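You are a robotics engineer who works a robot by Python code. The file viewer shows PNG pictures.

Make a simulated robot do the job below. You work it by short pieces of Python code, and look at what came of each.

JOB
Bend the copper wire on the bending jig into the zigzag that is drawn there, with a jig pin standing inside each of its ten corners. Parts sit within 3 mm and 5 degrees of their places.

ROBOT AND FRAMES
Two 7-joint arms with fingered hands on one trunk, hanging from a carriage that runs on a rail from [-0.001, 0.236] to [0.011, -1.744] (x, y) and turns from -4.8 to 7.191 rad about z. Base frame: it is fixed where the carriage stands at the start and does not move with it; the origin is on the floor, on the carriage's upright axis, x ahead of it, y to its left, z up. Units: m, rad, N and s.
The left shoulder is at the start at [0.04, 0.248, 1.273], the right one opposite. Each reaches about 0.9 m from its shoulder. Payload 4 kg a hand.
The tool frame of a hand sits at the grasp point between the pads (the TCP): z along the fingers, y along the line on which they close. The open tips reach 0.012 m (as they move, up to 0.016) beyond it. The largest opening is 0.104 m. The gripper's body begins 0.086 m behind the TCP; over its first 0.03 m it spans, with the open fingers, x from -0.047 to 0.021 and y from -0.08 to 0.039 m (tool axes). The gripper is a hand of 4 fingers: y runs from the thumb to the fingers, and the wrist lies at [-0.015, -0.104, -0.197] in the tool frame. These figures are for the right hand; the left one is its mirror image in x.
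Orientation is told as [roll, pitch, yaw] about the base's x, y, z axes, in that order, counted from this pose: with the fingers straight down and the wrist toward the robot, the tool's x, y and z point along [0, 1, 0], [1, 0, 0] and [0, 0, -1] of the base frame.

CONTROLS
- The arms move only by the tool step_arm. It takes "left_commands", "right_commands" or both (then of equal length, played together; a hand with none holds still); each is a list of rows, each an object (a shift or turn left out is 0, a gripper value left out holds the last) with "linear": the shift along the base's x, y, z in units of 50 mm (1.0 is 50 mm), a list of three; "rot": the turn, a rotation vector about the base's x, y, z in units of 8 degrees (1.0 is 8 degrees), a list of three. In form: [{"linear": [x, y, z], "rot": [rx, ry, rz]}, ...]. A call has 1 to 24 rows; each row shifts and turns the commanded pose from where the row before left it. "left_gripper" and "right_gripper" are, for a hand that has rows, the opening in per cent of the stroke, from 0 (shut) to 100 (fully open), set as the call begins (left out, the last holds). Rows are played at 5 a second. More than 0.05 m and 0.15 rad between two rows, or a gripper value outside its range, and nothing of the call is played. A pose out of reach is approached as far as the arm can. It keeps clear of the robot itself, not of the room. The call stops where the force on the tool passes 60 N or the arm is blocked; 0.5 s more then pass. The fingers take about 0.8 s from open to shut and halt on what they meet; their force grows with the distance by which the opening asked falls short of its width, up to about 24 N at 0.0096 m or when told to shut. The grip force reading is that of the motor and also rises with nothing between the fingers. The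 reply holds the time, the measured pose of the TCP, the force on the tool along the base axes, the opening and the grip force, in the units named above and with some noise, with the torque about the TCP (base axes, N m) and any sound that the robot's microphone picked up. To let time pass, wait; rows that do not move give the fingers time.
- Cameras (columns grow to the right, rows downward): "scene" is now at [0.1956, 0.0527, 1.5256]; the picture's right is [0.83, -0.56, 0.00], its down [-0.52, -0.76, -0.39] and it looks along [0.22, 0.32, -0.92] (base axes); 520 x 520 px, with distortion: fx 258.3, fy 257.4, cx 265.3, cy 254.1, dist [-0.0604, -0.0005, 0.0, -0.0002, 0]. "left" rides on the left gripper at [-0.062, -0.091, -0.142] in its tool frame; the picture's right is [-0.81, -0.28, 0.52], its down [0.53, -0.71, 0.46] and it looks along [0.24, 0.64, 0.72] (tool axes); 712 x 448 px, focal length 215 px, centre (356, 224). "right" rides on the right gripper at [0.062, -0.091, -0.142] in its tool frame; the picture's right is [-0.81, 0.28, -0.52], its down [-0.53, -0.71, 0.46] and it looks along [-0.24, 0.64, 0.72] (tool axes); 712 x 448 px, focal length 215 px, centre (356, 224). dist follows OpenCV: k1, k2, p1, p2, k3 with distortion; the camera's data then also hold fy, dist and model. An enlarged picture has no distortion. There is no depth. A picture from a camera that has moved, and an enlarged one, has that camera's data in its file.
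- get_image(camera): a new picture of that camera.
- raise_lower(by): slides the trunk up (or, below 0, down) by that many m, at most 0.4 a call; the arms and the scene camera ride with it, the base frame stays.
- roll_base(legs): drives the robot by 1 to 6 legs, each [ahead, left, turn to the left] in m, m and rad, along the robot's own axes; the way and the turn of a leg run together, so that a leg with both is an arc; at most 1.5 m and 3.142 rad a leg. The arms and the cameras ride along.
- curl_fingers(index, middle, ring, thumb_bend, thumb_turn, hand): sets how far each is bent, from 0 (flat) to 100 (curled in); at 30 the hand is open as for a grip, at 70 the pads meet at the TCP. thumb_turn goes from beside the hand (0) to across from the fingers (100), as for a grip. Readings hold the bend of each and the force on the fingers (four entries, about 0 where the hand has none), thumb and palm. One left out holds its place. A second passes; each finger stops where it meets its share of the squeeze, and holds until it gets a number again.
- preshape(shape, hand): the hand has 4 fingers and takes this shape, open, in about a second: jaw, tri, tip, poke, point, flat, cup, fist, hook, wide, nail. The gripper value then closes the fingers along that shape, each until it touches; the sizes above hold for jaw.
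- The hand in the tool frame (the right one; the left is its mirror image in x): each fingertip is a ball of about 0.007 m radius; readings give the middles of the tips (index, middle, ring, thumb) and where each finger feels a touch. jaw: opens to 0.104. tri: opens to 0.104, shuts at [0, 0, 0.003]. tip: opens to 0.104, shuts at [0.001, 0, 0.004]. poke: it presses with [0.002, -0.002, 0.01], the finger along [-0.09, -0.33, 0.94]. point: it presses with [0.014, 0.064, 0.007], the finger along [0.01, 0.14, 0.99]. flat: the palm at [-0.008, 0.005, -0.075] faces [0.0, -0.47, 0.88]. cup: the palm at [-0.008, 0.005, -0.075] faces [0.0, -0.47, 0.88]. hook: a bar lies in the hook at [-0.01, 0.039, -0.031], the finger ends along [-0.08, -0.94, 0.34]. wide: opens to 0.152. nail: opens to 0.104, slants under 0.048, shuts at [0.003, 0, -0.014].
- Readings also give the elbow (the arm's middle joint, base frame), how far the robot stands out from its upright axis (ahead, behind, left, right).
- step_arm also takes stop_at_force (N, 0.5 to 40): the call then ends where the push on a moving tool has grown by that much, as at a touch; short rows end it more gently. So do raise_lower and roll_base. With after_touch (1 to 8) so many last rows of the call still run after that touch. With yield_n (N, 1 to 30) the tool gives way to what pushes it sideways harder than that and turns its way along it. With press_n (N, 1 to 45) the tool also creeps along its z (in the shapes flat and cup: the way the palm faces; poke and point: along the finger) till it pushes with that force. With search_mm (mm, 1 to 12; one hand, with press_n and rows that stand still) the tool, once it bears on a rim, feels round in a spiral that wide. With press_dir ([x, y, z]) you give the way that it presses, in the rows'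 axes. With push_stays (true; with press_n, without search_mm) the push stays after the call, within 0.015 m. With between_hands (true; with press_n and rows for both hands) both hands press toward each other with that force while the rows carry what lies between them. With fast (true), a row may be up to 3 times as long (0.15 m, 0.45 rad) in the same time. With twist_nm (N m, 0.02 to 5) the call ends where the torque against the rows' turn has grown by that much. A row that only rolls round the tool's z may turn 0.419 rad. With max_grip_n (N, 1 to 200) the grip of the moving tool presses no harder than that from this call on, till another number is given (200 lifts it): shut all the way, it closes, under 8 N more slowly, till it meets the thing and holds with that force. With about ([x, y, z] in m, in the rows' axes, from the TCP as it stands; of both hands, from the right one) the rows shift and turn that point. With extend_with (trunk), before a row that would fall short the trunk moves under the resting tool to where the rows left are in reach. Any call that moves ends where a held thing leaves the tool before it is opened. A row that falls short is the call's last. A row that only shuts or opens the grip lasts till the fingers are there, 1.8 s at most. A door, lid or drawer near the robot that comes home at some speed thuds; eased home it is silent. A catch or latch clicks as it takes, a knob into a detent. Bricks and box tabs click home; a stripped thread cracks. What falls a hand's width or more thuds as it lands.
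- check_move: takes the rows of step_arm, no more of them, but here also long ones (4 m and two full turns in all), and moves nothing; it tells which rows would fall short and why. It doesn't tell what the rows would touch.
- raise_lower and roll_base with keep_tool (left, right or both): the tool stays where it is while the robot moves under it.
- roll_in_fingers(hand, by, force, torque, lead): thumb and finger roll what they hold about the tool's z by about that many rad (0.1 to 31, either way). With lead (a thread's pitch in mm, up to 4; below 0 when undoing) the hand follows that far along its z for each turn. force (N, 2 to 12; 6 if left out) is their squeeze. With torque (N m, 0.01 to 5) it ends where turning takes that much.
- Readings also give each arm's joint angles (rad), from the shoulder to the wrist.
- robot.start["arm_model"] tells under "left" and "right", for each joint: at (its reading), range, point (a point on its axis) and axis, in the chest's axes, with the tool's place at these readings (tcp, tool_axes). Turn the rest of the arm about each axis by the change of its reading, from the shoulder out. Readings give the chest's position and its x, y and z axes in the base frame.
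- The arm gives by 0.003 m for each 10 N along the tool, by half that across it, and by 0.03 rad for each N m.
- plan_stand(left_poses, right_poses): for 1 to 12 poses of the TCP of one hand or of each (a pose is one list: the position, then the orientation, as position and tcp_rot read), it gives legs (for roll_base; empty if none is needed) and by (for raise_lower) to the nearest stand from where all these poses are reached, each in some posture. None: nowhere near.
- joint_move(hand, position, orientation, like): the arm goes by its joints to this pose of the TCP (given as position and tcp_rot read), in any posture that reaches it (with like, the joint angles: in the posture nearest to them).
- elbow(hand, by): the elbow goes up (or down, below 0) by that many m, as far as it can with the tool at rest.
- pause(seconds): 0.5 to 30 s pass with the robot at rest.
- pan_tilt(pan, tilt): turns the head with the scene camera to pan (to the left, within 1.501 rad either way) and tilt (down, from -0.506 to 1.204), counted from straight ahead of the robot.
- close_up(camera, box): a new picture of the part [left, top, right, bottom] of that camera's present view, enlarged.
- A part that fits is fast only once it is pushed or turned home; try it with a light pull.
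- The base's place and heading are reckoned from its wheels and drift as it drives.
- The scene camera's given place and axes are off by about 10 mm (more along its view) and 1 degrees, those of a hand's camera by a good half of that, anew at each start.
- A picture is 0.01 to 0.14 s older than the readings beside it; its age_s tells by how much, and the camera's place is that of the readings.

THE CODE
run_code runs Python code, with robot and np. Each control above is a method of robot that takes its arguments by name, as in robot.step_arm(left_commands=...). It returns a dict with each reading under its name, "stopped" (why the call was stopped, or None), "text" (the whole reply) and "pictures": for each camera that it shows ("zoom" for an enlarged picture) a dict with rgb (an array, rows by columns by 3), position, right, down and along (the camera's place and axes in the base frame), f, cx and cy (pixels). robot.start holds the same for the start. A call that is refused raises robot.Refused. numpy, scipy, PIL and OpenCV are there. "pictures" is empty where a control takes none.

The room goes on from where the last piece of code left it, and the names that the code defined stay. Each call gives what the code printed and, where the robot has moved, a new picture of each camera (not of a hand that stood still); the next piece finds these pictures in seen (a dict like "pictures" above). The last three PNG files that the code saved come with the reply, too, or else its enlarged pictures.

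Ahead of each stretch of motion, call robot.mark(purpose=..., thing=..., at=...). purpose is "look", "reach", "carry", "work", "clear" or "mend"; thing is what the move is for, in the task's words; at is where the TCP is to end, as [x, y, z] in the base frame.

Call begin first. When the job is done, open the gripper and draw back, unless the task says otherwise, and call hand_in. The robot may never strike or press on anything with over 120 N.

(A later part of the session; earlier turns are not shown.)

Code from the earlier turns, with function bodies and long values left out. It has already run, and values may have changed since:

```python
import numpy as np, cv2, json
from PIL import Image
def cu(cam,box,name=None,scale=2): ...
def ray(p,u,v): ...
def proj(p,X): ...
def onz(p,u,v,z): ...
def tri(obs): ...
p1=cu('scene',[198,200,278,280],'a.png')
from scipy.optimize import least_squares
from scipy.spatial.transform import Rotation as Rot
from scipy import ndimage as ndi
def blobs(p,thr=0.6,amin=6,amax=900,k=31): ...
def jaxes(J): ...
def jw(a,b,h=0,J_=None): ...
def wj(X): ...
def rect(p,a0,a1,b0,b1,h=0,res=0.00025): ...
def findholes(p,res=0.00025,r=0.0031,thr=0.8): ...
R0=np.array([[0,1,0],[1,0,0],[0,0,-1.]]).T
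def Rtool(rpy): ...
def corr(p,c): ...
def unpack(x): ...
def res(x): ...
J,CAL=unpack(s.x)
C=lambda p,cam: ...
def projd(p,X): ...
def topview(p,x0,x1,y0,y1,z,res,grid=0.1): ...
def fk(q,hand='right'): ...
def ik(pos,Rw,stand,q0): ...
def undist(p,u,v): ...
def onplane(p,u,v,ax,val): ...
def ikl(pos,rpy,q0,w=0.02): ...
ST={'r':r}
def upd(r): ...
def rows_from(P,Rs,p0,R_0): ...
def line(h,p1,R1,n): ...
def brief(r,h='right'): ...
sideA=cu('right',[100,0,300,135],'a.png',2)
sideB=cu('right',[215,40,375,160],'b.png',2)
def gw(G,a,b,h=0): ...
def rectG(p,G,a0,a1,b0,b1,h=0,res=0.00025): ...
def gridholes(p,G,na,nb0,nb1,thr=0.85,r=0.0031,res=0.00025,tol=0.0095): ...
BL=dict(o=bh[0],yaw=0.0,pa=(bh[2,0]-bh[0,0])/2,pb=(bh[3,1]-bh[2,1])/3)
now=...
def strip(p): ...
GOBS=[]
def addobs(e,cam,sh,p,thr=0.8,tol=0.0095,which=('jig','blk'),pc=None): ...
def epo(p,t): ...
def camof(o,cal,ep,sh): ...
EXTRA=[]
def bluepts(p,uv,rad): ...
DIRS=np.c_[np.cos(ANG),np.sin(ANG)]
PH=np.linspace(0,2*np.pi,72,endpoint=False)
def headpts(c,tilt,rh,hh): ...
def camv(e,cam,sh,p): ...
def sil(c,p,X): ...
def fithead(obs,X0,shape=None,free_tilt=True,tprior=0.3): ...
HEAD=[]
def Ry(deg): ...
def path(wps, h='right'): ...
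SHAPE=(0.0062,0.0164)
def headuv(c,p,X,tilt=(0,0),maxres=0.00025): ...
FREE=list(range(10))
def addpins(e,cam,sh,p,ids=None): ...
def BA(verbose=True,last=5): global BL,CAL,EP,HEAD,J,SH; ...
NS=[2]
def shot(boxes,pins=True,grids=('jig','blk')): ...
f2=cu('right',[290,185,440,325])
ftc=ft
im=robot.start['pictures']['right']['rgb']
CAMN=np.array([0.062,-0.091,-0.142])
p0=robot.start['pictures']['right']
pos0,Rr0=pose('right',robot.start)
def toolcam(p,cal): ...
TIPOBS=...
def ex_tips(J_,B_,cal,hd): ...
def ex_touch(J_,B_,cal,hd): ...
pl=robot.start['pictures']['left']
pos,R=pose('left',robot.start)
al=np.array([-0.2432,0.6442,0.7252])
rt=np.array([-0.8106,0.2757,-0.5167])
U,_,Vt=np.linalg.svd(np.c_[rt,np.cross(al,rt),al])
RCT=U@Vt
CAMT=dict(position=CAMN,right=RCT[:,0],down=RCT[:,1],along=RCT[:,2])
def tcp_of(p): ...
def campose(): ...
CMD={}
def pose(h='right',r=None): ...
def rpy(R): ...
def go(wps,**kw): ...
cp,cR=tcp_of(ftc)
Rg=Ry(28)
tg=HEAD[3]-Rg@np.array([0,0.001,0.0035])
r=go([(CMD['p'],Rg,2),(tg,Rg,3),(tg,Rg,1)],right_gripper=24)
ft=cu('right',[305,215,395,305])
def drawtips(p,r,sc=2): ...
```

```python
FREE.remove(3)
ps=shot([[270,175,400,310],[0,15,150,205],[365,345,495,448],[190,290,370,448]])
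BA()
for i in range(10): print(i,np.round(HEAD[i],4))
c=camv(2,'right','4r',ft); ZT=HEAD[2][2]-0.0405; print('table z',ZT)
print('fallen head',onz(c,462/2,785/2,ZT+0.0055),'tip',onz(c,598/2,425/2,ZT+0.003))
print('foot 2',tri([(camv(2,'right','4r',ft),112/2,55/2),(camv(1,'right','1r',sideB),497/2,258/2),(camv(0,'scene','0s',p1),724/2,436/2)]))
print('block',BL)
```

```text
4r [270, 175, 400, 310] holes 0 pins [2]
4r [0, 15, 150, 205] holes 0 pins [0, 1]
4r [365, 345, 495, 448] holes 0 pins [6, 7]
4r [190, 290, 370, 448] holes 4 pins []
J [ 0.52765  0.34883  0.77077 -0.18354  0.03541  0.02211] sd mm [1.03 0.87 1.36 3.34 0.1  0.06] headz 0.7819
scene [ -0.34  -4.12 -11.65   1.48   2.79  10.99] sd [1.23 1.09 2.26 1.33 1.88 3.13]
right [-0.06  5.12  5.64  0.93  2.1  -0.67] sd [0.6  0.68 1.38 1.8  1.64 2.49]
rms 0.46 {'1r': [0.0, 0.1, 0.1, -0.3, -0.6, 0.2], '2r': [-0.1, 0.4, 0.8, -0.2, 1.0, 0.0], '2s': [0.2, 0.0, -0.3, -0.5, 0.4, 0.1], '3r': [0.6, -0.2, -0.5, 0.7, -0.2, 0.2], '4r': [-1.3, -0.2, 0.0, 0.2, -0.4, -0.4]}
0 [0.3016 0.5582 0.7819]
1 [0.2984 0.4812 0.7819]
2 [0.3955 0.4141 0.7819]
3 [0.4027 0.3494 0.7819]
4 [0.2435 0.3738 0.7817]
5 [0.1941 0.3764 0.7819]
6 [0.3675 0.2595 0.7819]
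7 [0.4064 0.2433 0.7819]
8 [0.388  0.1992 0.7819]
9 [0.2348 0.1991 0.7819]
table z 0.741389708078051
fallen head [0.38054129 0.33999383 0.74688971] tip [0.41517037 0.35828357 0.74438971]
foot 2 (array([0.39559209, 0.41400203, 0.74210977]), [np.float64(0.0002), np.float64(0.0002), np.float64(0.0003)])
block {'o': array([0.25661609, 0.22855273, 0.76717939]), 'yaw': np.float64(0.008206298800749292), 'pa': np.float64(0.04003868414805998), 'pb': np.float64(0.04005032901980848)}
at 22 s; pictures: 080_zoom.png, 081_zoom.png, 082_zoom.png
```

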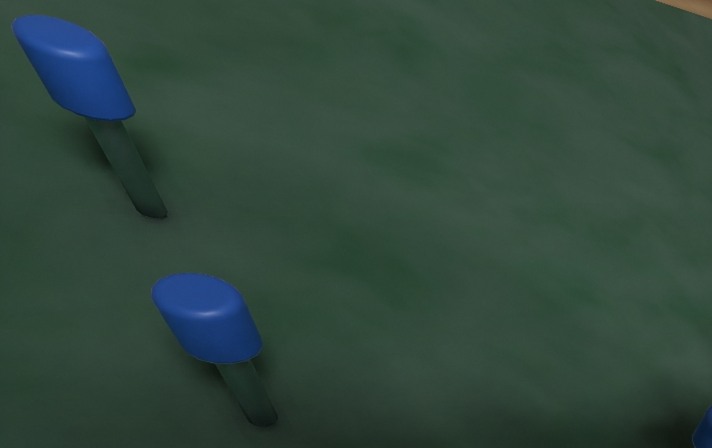

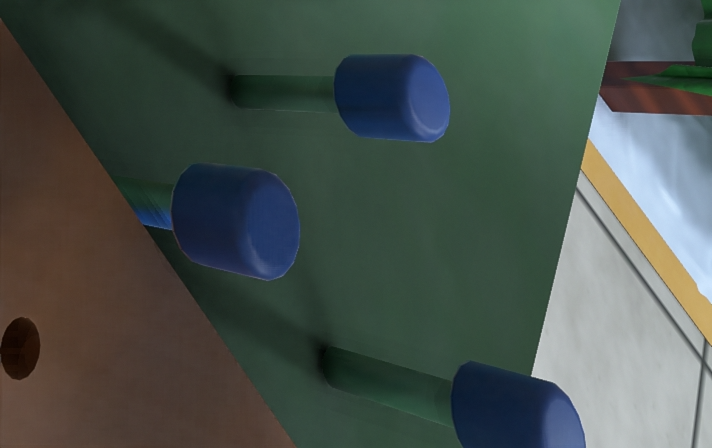

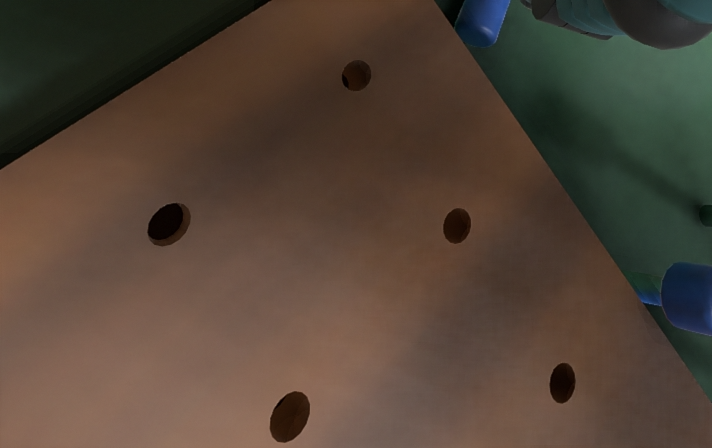

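```python
GRIP=np.array([0,0.001,0.0035])
cp,cR=ST['cp']; CMD.update(p=0.5*(cp+CMD['p']),R=Rot.from_rotvec(0.5*Rot.from_matrix(cR@CMD['R'].T).as_rotvec()).as_matrix()@CMD['R'])
Rg=Ry(28); tg=HEAD[2]-Rg@GRIP; p0_=CMD['p']
robot.mark(purpose='reach',thing='jig pin for corner 1',at=[float(v) for v in tg])
r=go([(p0_+[0,0.008,0.026],Rg,2),(tg+[0,-0.004,0.032],Rg,3),(tg+[0,0,0.016],Rg,1),(tg,Rg,2),(tg,Rg,1)],right_gripper=30)
def head_in_tool(p,X,tilt=(0,0)):
    c=C(p,'right'); uv=headuv(c,p,X,tilt); cp,cR=tcp_of(p)
    if uv is None: return None
    W=onz(c,uv[0],uv[1],X[2]); h=sil(c,p,X); m=(projd(c,headpts(W,tilt,*SHAPE))@DIRS.T).max(0)
    k=(h[:12]+h[12:]).sum()/(m[:12]+m[12:]).sum()
    return cR.T@(W-cp),cR.T@(c['position']+(W-c['position'])/k-cp),W
ft=cu('right',[305,215,395,305]); print([np.round(v*1000,1) for v in head_in_tool(ft,HEAD[2])])
Image.fromarray(drawtips(ft,r)).save('a.png')
```

```text
t 23.8 stop None pos [0.3946, 0.4121, 0.785] rot [-0.004, 0.001, 0.489] F [-0.7, 0.6, 0.5] T [-0.03, -0.04, 0.0] open 0.0311 grip 0.1 ff [0.0, 0.1, 0.1, 0.0, 0.0, 0.0] chest 1.2729
  extra {"right joints allow a turn about the tool's z of": [1.396, -4.538]}
   cam-cmd mm [-0.6  0.8 -0.9] mrad [-3.3 -3.4  0.7] read-cmd [-0.  -1.5 -0.4]
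[array([-0.4,  1.2,  2.6]), array([-0.5,  1.3,  2.7]), array([395.3, 414.7, 781.9])]
at 24 s; pictures: scene, right, a.png
```

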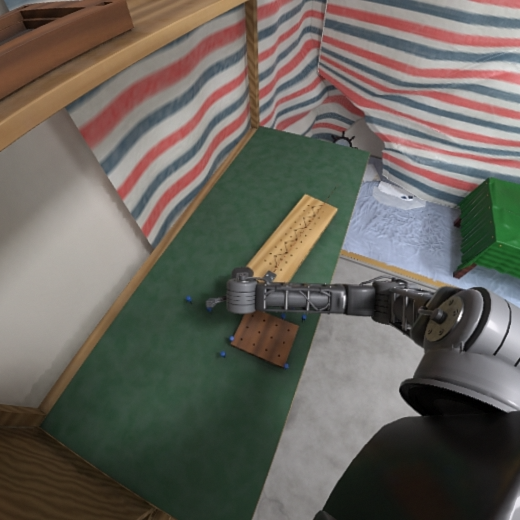

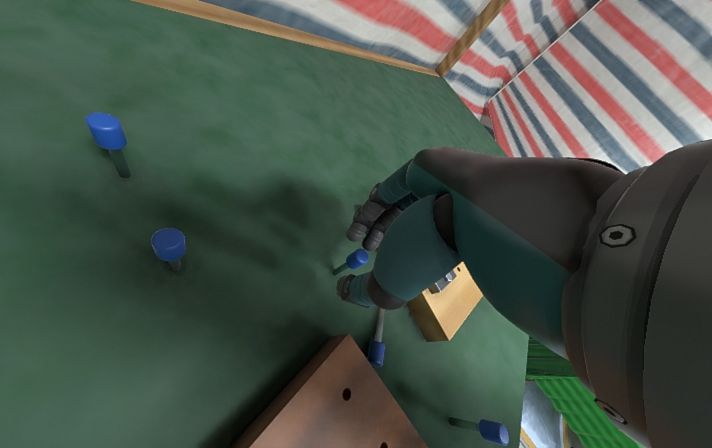

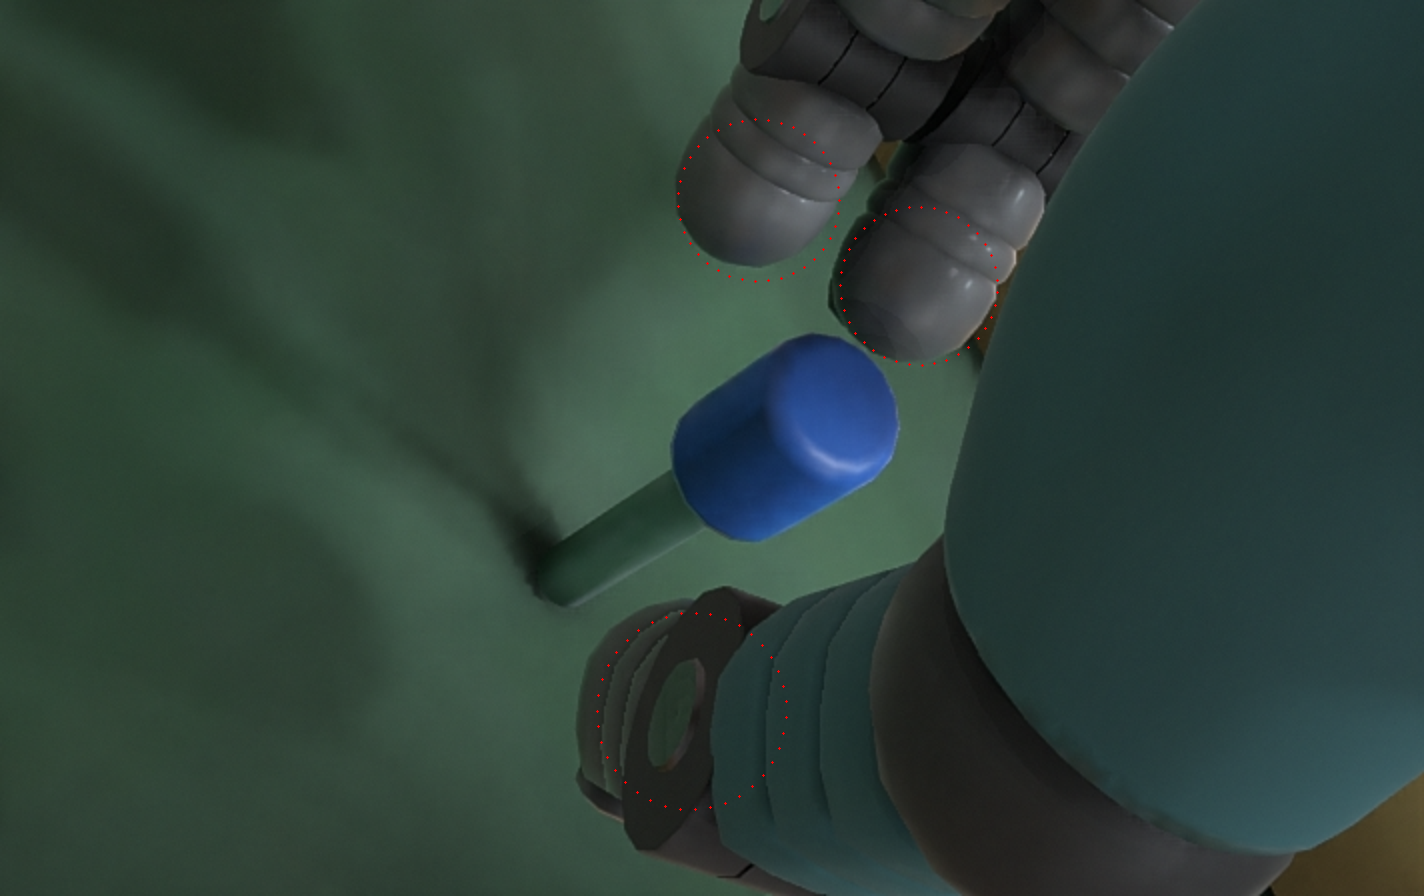

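```python
r=go([(CMD['p'],CMD['R'],5)],right_gripper=0,max_grip_n=7)
print(r['right_fingertips'],r['right_bend'],r.get('right_touch'))
ft0=ft; ft=cu('right',[305,215,395,305]); Image.fromarray(drawtips(ft,r)).save('a.png')
```

```text
t 25.9 stop None pos [0.395, 0.4119, 0.7851] rot [-0.004, -0.001, 0.489] F [-0.3, -0.3, 0.6] T [-0.01, 0.0, 0.01] open 0.005 grip 5.0 ff [2.3, 3.4, 0.0, 0.1, 4.3, 0.0] chest 1.2728
  extra {'left_mean force': [0.1, -0.1, 0.0], 'right_mean force': [0.03, -0.03, 0.14], 'right_touch': [[0.0038, 0.0039, 0.0038], [-0.0051, 0.0052, 0.004], None, [-0.0007, -0.0056, 0.003]], "right joints allow a turn about the tool's z of": [1.396, -4.538]}
   cam-cmd mm [-0.1  0.7 -0.7] mrad [-3.1 -3.8  0.2] read-cmd [ 0.4 -1.7 -0.3]
[[0.0098, 0.0082, 0.0037], [-0.009, 0.0093, 0.0045], [-0.0248, -0.0065, -0.0617], [0.0006, -0.012, 0.0029]] [69.0, 68.0, 99.0, 67.0, 100.0] [[0.0038, 0.0039, 0.0038], [-0.0051, 0.0052, 0.004], None, [-0.0007, -0.0056, 0.003]]
at 26 s; pictures: scene, right, a.png
```

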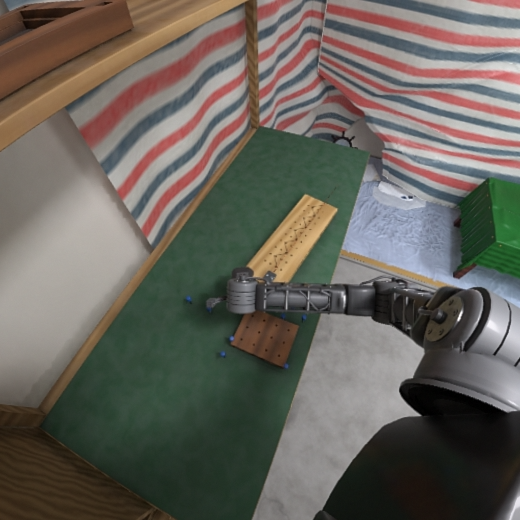

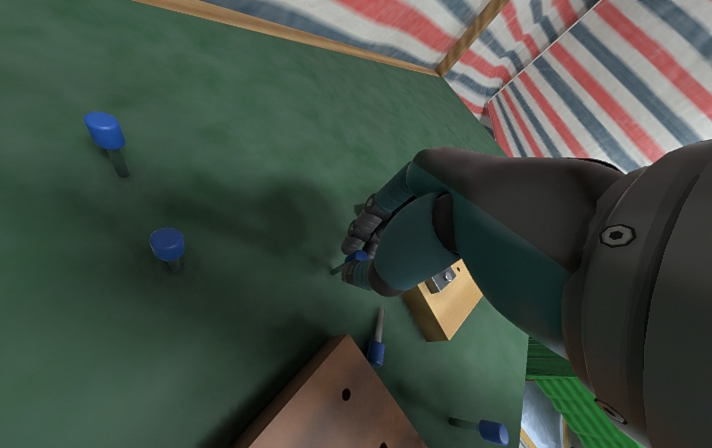

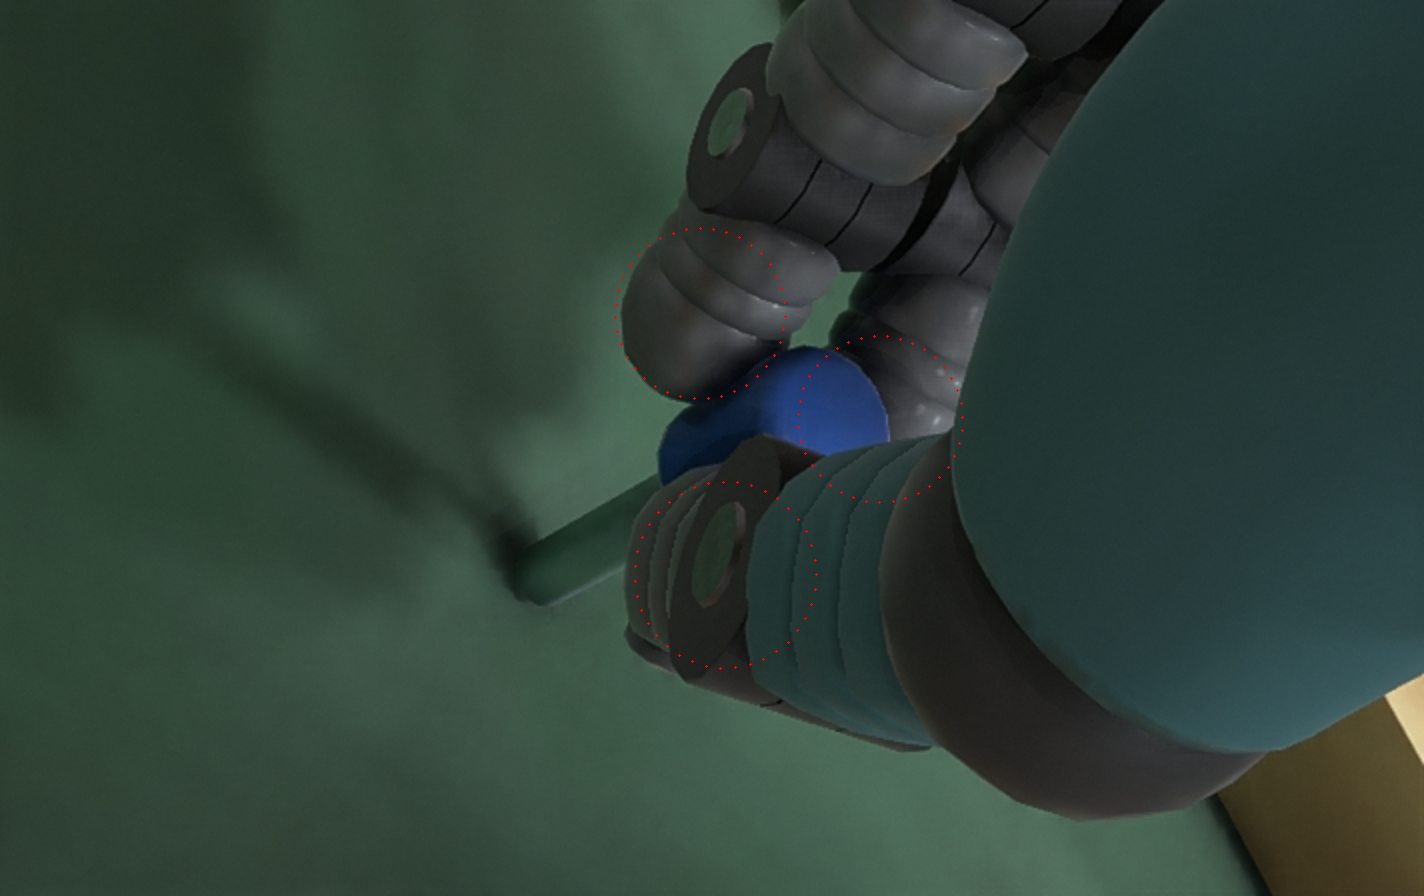

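```python
def hole(k): return jw(k*J['pa'],(k%2)*J['pb'])
FREE.remove(2)
TIP=np.array([0,0,0.043]); Ri=Ry(25); hv=hole(0)+[0,0,0.010]-Ri@TIP
robot.mark(purpose='carry',thing='jig pin for corner 1',at=[float(v) for v in hole(0)+[0,0,0.02]])
p0_=CMD['p']
r=go([(p0_+[0,0,0.02],CMD['R'],2),(p0_+[0.03,-0.015,0.062],Ri,2),(hv+[-0.015,0.007,0.024],Ri,3),(hv,Ri,3),(hv,Ri,1)],max_grip_n=10)
print(r['right_fingertips'],r['right_bend'],r.get('right_touch'))
ft=cu('right',[295,235,375,315]); Image.fromarray(drawtips(ft,r)).save('a.png')
```

```text
t 28.4 stop None pos [0.5279, 0.3474, 0.823] rot [0.001, 0.001, 0.438] F [0.3, 0.1, -1.1] T [-0.04, 0.01, 0.03] open 0.0055 grip 7.0 ff [3.1, 4.5, 0.0, 0.0, 5.9, 0.1] chest 1.2712
  extra {'right_touch': [[0.0051, 0.0041, 0.0035], [-0.0048, 0.0053, 0.0039], None, [-0.0005, -0.0059, 0.0029]], "right joints allow a turn about the tool's z of": [3.142, -1.047]}
   cam-cmd mm [-2.1  0.8 -1.4] mrad [0.6 0.3 0.9] read-cmd [ 0.3 -1.4 -0.8]
[[0.0095, 0.0066, 0.0035], [-0.009, 0.0093, 0.0045], [-0.0248, -0.0039, -0.066], [-0.0007, -0.0111, 0.0027]] [70.0, 69.0, 100.0, 67.0, 100.0] [[0.0051, 0.0041, 0.0035], [-0.0048, 0.0053, 0.0039], None, [-0.0005, -0.0059, 0.0029]]
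at 28 s; pictures: scene, right, a.png
```

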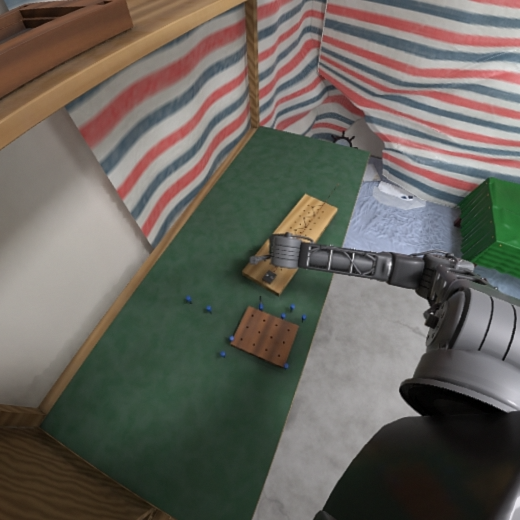

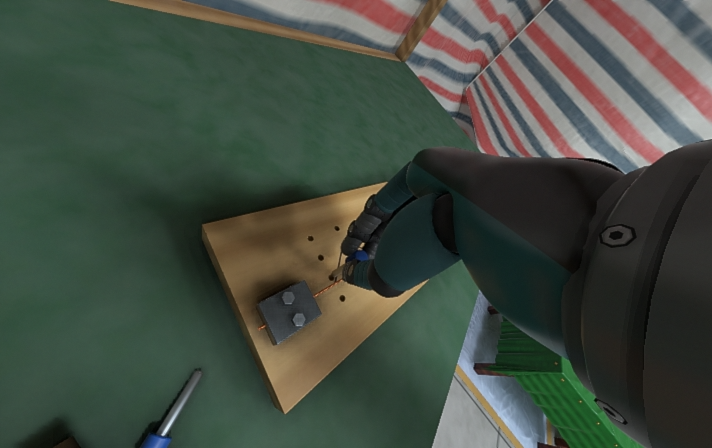

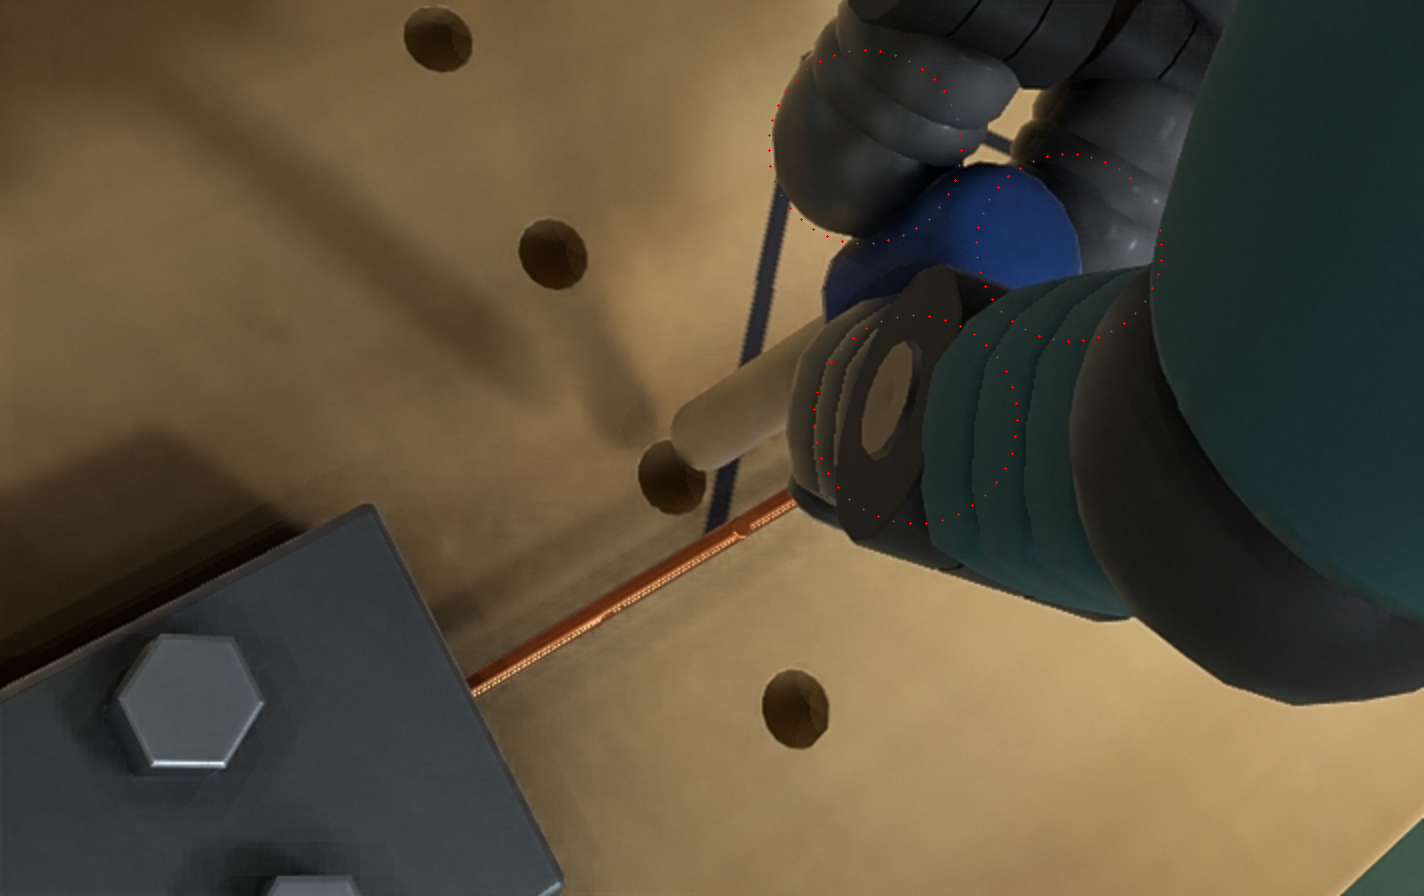

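```python
RS=0.0029
def pinaxis(t): return Rot.from_rotvec([-t[1],t[0],0]).as_matrix()   # columns; z = head->tip in the tool frame
def shankpts(hc,t,rs=None,Rb=np.eye(3)):
    rs=rs or RS
    prof=[(rs,0.008),(rs,0.0393),(rs-0.0006,0.040)]
    return np.concatenate([np.c_[r_*np.cos(PH),r_*np.sin(PH),np.full(72,z)] for r_,z in prof])@(Rb@pinaxis(t)).T+hc
def headpts_t(hc,t,Rb=np.eye(3)):
    return (headpts(np.zeros(3),(0,0),*SHAPE)*[1,1,-1])@(Rb@pinaxis(t)).T+hc
def hullsamples(uv,step=3):
    h=cv2.convexHull(uv.astype(np.float32))[:,0,:].astype(float); c=h.mean(0); P=[];N=[]
    h2=np.vstack([h,h[:1]]); s=np.r_[0,np.cumsum(np.linalg.norm(np.diff(h2,axis=0),axis=1))]
    for q in np.arange(0,s[-1],step):
        i=min(np.searchsorted(s,q,'right')-1,len(h)-1); d=h2[i+1]-h2[i]; L=np.linalg.norm(d)
        if L<1e-6: continue
        p=h2[i]+d*(q-s[i])/L; n=np.array([d[1],-d[0]])/L
        P.append(p);N.append(n if n@(p-c)>0 else -n)
    return np.array(P),np.array(N)
def fitpin(p,hc0,t0=(0,0),foot=None,hsig=(0.0008,0.0008,0.0006),frac=0.52,Rb=np.eye(3),hdirs=(12,17,18,19,20,21,22),save='b.png'):
    c=toolcam(p,CAL['right']); img=cv2.GaussianBlur(p['rgb'].astype(np.float32),(0,0),0.8)
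    hc0=np.array(hc0,float); x=np.r_[hc0,t0,RS]; px=c['f']/0.2/1000
    uvh=projd(c,hc0)[0]; im=p['rgb'].astype(np.float32); b=(im[:,:,2]-0.5*(im[:,:,0]+im[:,:,1]))/(im.sum(2)/3+25)
    m=cv2.morphologyEx((cv2.resize(b,None,fx=2,fy=2)>0.4).astype(np.uint8),cv2.MORPH_OPEN,np.ones((7,7),np.uint8)); yy,xx=np.nonzero(m); pts=(np.c_[xx,yy]+.5)/2-.5
    pts=pts[np.linalg.norm(pts-uvh,axis=1)<13*px]; hd=list(hdirs); hs=(pts@DIRS[hd].T).max(0)
    ax=lambda x:(Rb@pinaxis(x[3:5]))[:,2]
    def base(x): return np.r_[((projd(c,headpts_t(x[:3],x[3:5],Rb))@DIRS[hd].T).max(0)-hs)/(0.2*px),(x[:3]-hc0)/hsig,(x[5]-RS)/0.0002,(x[3:5]-t0)/0.15]
    if foot is not None:
        x=least_squares(lambda x:np.r_[base(x),projd(c,x[:3]+0.0395*ax(x))[0]-foot],x,x_scale=[.001]*3+[.03,.03,.001]).x
    for w in ((1.0,0.7,0.5) if foot is not None else (2.0,1.2,0.7,0.5)):
        P,N=hullsamples(projd(c,shankpts(x[:3],x[3:5],x[5],Rb)))
        f_,h_=projd(c,x[:3]+0.04*ax(x))[0],projd(c,x[:3]+0.008*ax(x))[0]; s=(P-f_)@(h_-f_)/np.sum((h_-f_)**2)
        P,N=P[s<frac],N[s<frac]; ts=np.arange(-w*px,w*px,0.25); Q=P[:,None]+N[:,None]*ts[None,:,None]
        v=cv2.remap(img,Q[...,0].astype(np.float32),Q[...,1].astype(np.float32),cv2.INTER_LINEAR)
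        g=np.linalg.norm(np.gradient(np.log(v+10),axis=1),axis=2); g=ndi.uniform_filter1d(g,3,axis=0)*np.exp(-0.5*(ts/(w*px))**2)
        E=P+N*ts[g.argmax(1)][:,None]
        def f(x):
            return np.r_[base(x),((projd(c,shankpts(x[:3],x[3:5],x[5],Rb))@N.T).max(0)-(E*N).sum(1))/(0.25*px)]
        s_=least_squares(f,x,x_scale=[.001]*3+[.03,.03,.001],loss='cauchy'); x=s_.x
    tip=x[:3]+0.04*ax(x)
    out=np.array(Image.fromarray(p['rgb']).resize((1424,896),Image.BICUBIC))
    for PP in (shankpts(x[:3],x[3:5],x[5],Rb),headpts_t(x[:3],x[3:5],Rb)):
        for u,v in hullsamples(projd(c,PP),4)[0]: cv2.circle(out,(int(2*u+1),int(2*v+1)),1,(255,0,0),-1)
    for u,v in E: cv2.circle(out,(int(2*u+1),int(2*v+1)),1,(0,255,255),-1)
    ST['ov']=out
    if save: Image.fromarray(out).save(save)
    print('pin head',np.round(x[:3]*1000,2),'tilt',np.round(np.degrees(x[3:5]),1),'tip',np.round(tip*1000,2),'rs',round(x[5]*1000,2),'rms',round(np.sqrt(np.mean(s_.fun**2)),2))
    return x[:3],ax(x),tip
def jigpose(ps,thr=0.8,log=True,zs=0.0007):
    # true tool pose from the jig's holes in these enlarged pictures
    cp,cR=tcp_of(ps[0]); H=[gridholes(C(p,'right'),J,10,-1,2,thr=thr,tol=0.005) for p in ps]
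    def cam(p,x):
        c=toolcam(p,CAL['right']); R=Rot.from_rotvec(x[3:]).as_matrix()@cR
        return dict(c,position=cp+x[:3]+R@c['position'],right=R@c['right'],down=R@c['down'],along=R@c['along'])
    def f(x):
        r=[x[:3]/[0.001,0.001,zs],x[3:]/0.002]
        for p,h in zip(ps,H):
            if len(h): r.append(((projd(cam(p,x),jw(h[:,0]*J['pa'],h[:,1]*J['pb'],np.zeros(len(h))))-h[:,2:4])/(0.00012*p['f']/0.2)).ravel())
        return np.concatenate(r)
    s=least_squares(f,np.zeros(6),x_scale=0.001,loss='soft_l1'); x=s.x
    print('jigpose holes',[len(h) for h in H],'shift',np.round(x*1000,1),'rms',round(np.sqrt(np.mean(s.fun**2)),2))
    if log:
        NS[0]+=1
        for p,h in zip(ps,H):
            if len(h): GOBS.append(dict(e=2,cam='right',sh='%dr'%NS[0],p=strip(p),G='jig',ij=h[:,:2],uv=h[:,2:4]))
    return cp+x[:3],Rot.from_rotvec(x[3:]).as_matrix()@cR,[cam(p,x) for p in ps]
hc,axv,tip=fitpin(ft,[0,0.0,0.0028],foot=np.array([704,435])/2)
wide=cu('right',[280,205,420,315])
tp,tR,cams=jigpose([wide])
print('tip rel hole (jig axes, mm)',np.round((wj(tp+tR@tip)-wj(hole(0)))*1000,2),'axis',np.round(np.degrees(tR@axv),1))
```

```text
pin head [-0.1  -0.02  2.82] tilt [0.7 0.1] tip [ 0.41  0.07 42.81] rs 2.99 rms 3.75
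jigpose holes [4] shift [ 1.2  0.5  0.4 -0.3  0.   0.8] rms 0.44
tip rel hole (jig axes, mm) [-1.35  1.5   9.17] axis [ -0.2   0.7 -57.3]
at 28 s; pictures: b.png
```

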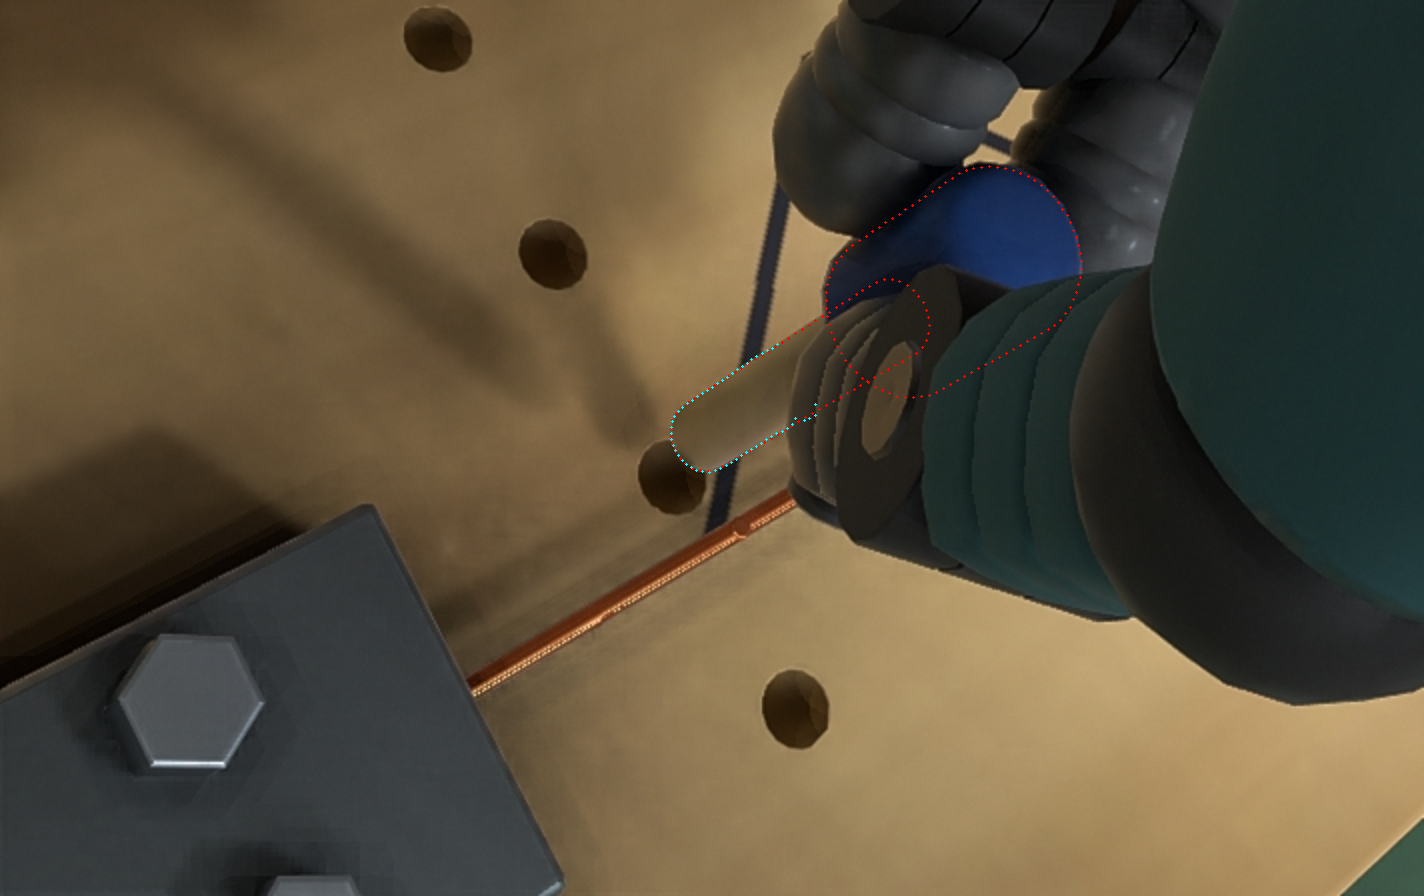

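```python
RS=0.003
d=hole(0)+[0,0,0.0015]-(tp+tR@tip); tg=CMD['p']+d
r=go([(tg+[0,0,0.002],CMD['R'],1),(tg,CMD['R'],1),(tg,CMD['R'],1)])
def look_pin(k,hc0,foot=None,**kw):
    ft=cu('right',[295,235,375,315]); wide=cu('right',[270,200,430,320])
    tp,tR,cams=jigpose([wide]); c=toolcam(ft,CAL['right'])
    hc,axv,tip=fitpin(ft,hc0,foot=foot,save=None,**kw)
    out=ST['ov']; X=hole(k)+np.c_[0.0032*np.cos(PH),0.0032*np.sin(PH),0*PH][::3]
    for u,v in projd(c,(X-tp)@tR): cv2.circle(out,(int(2*u+1),int(2*v+1)),1,(0,255,0),-1)
    Image.fromarray(out[60:760,350:1250]).save('b.png')
    e=tp+tR@tip-hole(k)
    print('tip-hole world mm',np.round(e*1000,2),'axis deg',np.round(np.degrees(tR@axv)[:2],1),'true-cmd',np.round((tp-CMD['p'])*1000,1))
    ST.update(tp=tp,tR=tR,tip=tip,hc=hc,axv=axv,e=e,wide=wide,ft=ft,wcam=cams[0])
    return e
e=look_pin(0,hc)
```

```text
t 29.3 stop None pos [0.5295, 0.3475, 0.8174] rot [0.001, 0.001, 0.438] F [0.5, -0.7, -0.4] T [0.05, 0.01, 0.0] open 0.0055 grip 7.9 ff [3.1, 4.6, 0.0, 0.1, 5.9, 0.0] chest 1.2712
  extra {'right_touch': [[0.0054, 0.0046, 0.004], [-0.005, 0.0056, 0.0042], None, [-0.0016, -0.0055, 0.0027]], "right joints allow a turn about the tool's z of": [3.142, -1.047]}
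   cam-cmd mm [-1.3  1.7  0.1] mrad [-0.7  0.8  2. ] read-cmd [0.8 0.4 1.3]
jigpose holes [4] shift [ 0.5 -0.3 -0.1 -0.3  0.1 -0.1] rms 0.22
pin head [-0.2  -0.01  2.83] tilt [0.9 0.2] tip [ 0.45  0.11 42.82] rs 3.03 rms 4.3
tip-hole world mm [0.17 0.09 2.49] axis deg [-0.3  0.9] true-cmd [-0.8  1.4 -0. ]
at 29 s; pictures: scene, right, b.png
```

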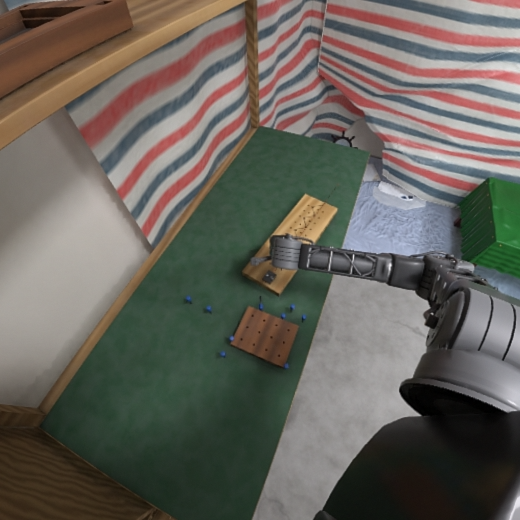

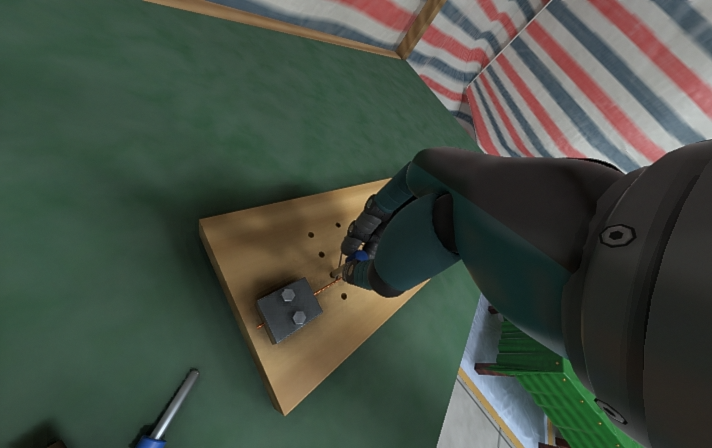

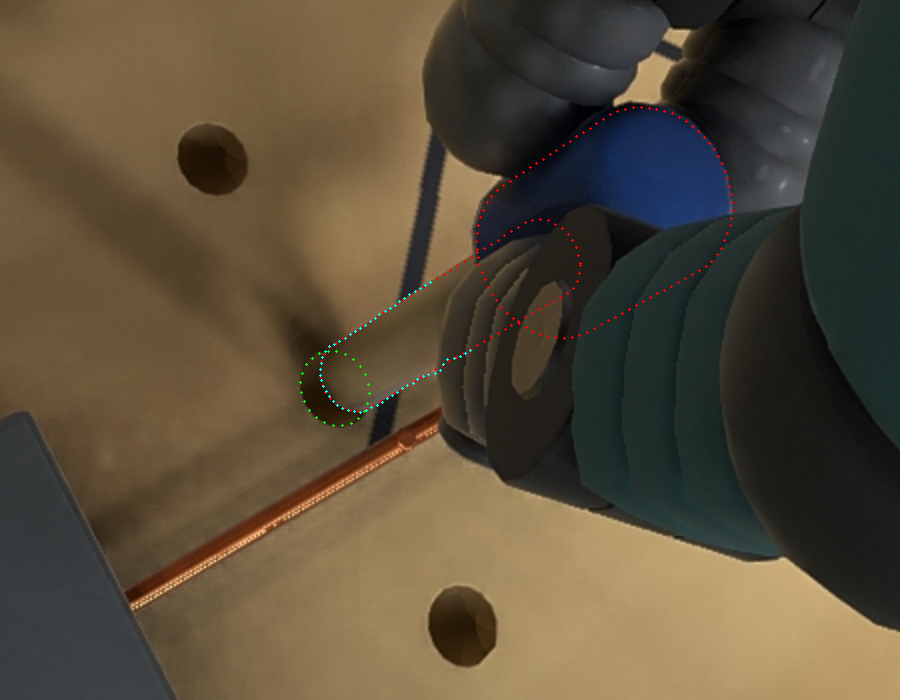

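```python
def down(steps,lat=(0,0),**kw):
    rows=[{'linear':[float(lat[0]/0.05) if i==0 else 0,float(lat[1]/0.05) if i==0 else 0,float(-s/50)],'rot':[0,0,0]} for i,s in enumerate(steps)]
    off=ST.get('tp',CMD['p'])-CMD['p']
    r=upd(robot.step_arm(right_commands=rows,**kw)); brief(r)
    p=r['pictures'].get('right'); cp,cR=tcp_of(p) if p else campose(); ST['cp']=(cp,cR)
    CMD['p']=CMD['p']+[lat[0],lat[1],-sum(steps)/1000]
    if r['stopped']: CMD['p'][2]=0.5*(cp[2]+r['right_position'][2])
    print('   cam',np.round(cp,4),'cmd',np.round(CMD['p'],4)); return r
robot.mark(purpose='work',thing='jig pin into the hole of corner 1',at=[float(v) for v in hole(0)+[0,0,0.02]])
r=down([2,2,2,3,4,4,3,2,2,2,2,2],lat=-e[:2],stop_at_force=4)
print(r['right_fingertips'],r.get('right_touch'))
ft=cu('right',[295,225,395,315]); Image.fromarray(drawtips(ft,r)).save('a.png')
print('tip depth mm',(J['o'][2]-(ST['cp'][0][2]-0.0428))*1000)
```

```text
t 32.2 stop stopped in row 12 (right hand): the force on the tool changed by as much as was asked; the commanded pose now lies on the row's line, as far along as the tool got pos [0.5297, 0.3474, 0.7914] rot [0.001, -0.001, 0.438] F [0.8, 0.7, 0.8] T [-0.01, -0.03, 0.01] open 0.0045 grip 9.5 ff [4.3, 5.2, 0.0, 0.0, 7.2, 0.0] chest 1.2711
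  extra {'right_touch': [[0.004, 0.0039, 0.0038], [-0.0059, 0.0049, 0.0039], None, [-0.001, -0.0064, 0.003]], "right joints allow a turn about the tool's z of": [3.142, -1.047], 'stopped in row 12 (right hand)': "the force on the tool changed by as much as was asked; the commanded pose now lies on the row's line, as far along as the tool got"}
   cam [0.5284 0.3479 0.7921] cmd [0.5285 0.347  0.7917]
[[0.0077, 0.0056, 0.0044], [-0.0091, 0.008, 0.0042], [-0.0248, -0.0039, -0.066], [0.0002, -0.0117, 0.0038]] [[0.004, 0.0039, 0.0038], [-0.0059, 0.0049, 0.0039], None, [-0.001, -0.0064, 0.003]]
tip depth mm 21.519598699542897
at 32 s; pictures: scene, right, a.png
```

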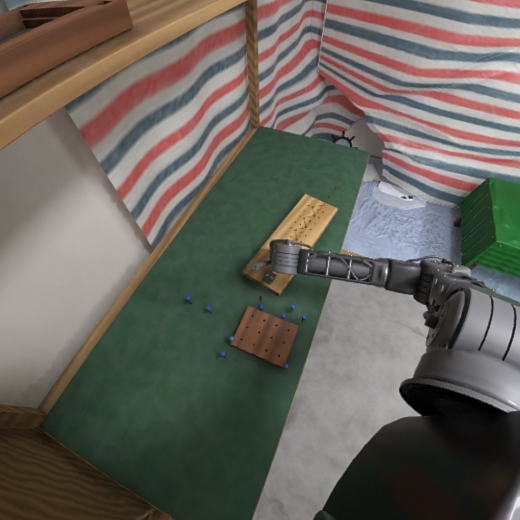

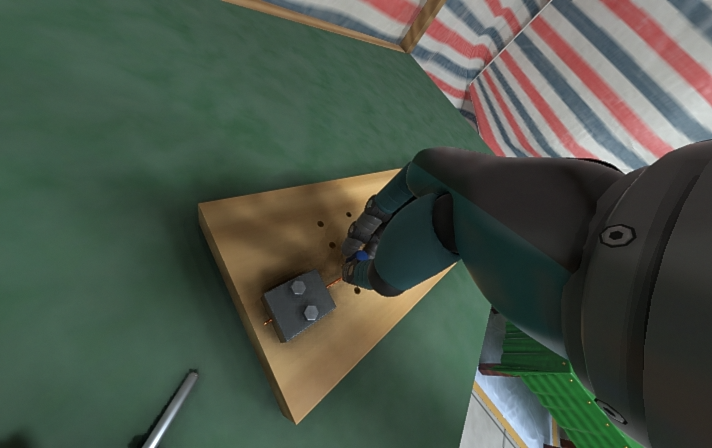

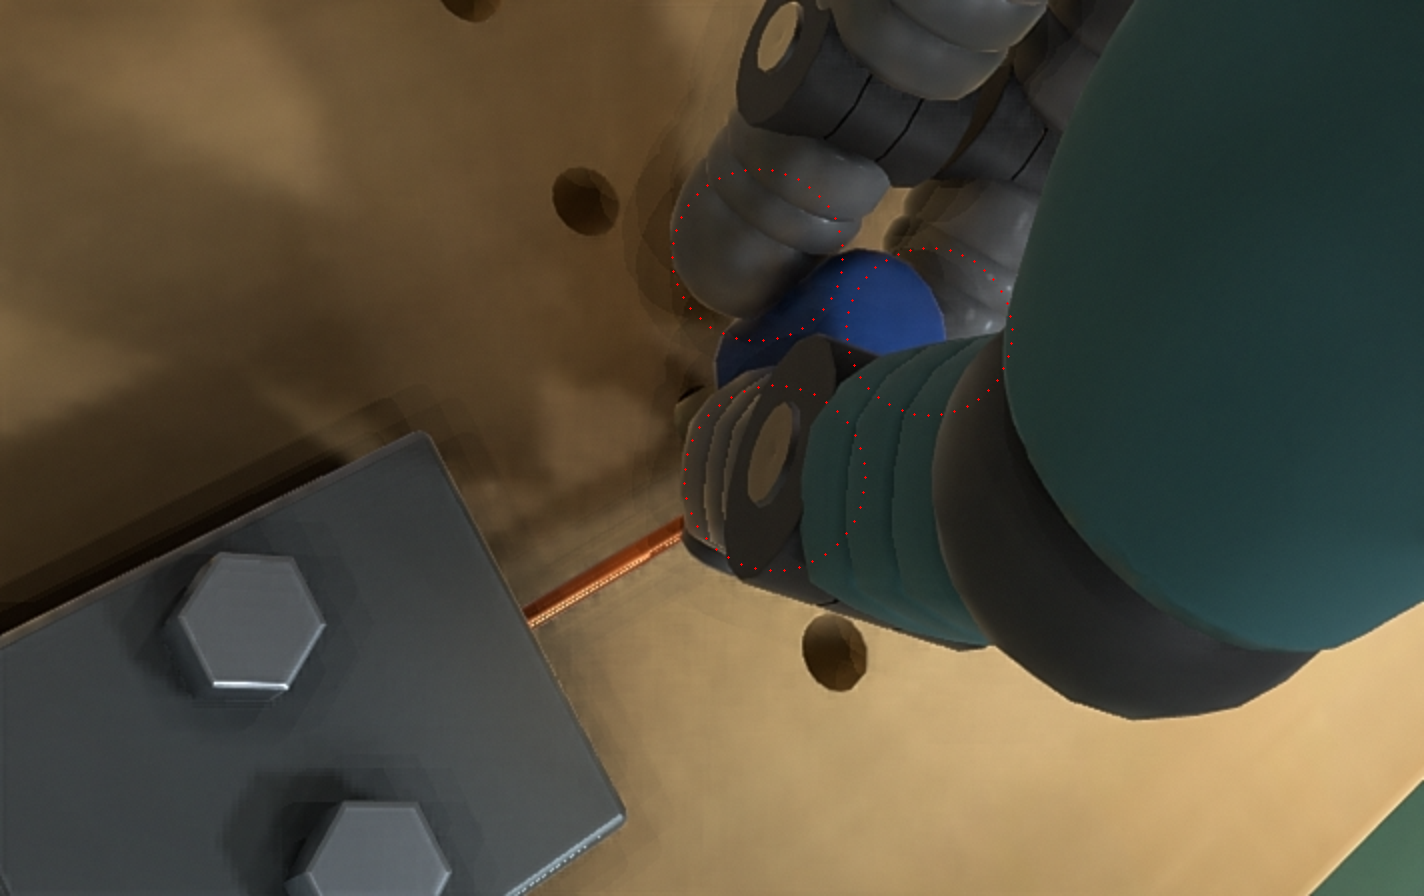

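```python
r=upd(robot.step_arm(right_commands=[{'linear':[0,0,0]}]*4,press_n=9)); brief(r)
print(r['right_fingertips'],r.get('right_touch'))
cp,cR=tcp_of(r['pictures']['right']); print(cp)
ft=cu('right',[295,225,395,315]); Image.fromarray(drawtips(ft,r)).save('a.png')
wide=cu('right',[270,190,430,320]); tp,tR,cams=jigpose([wide],thr=0.75); print(tp)
```

```text
t 33.3 stop None pos [0.5306, 0.346, 0.7899] rot [0.001, -0.002, 0.439] F [-0.4, 0.2, 6.7] T [-0.01, -0.02, -0.03] open 0.0063 grip 10.3 ff [5.3, 7.7, 0.0, 0.1, 9.7, 0.0] chest 1.2712
  extra {'left_mean force': [-0.08, 0.13, -0.24], 'right_mean force': [-0.34, 0.11, 5.37], 'right_touch': [[0.0038, 0.0041, 0.0034], [-0.0058, 0.0053, 0.0039], None, [-0.0004, -0.0059, 0.0038]], "right joints allow a turn about the tool's z of": [3.142, -1.047]}
[[0.0094, 0.0062, 0.0031], [-0.0091, 0.008, 0.0042], [-0.0248, -0.0039, -0.066], [0.0006, -0.0113, 0.0026]] [[0.0038, 0.0041, 0.0034], [-0.0058, 0.0053, 0.0039], None, [-0.0004, -0.0059, 0.0038]]
Traceback (most recent call last):
  File "code34", line 4, in <module>
    cp,cR=tcp_of(r['pictures']['right']); print(cp)
                 ~~~~~~~~~~~~~^^^^^^^^^
KeyError: 'right'
at 33 s; pictures: scene
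```

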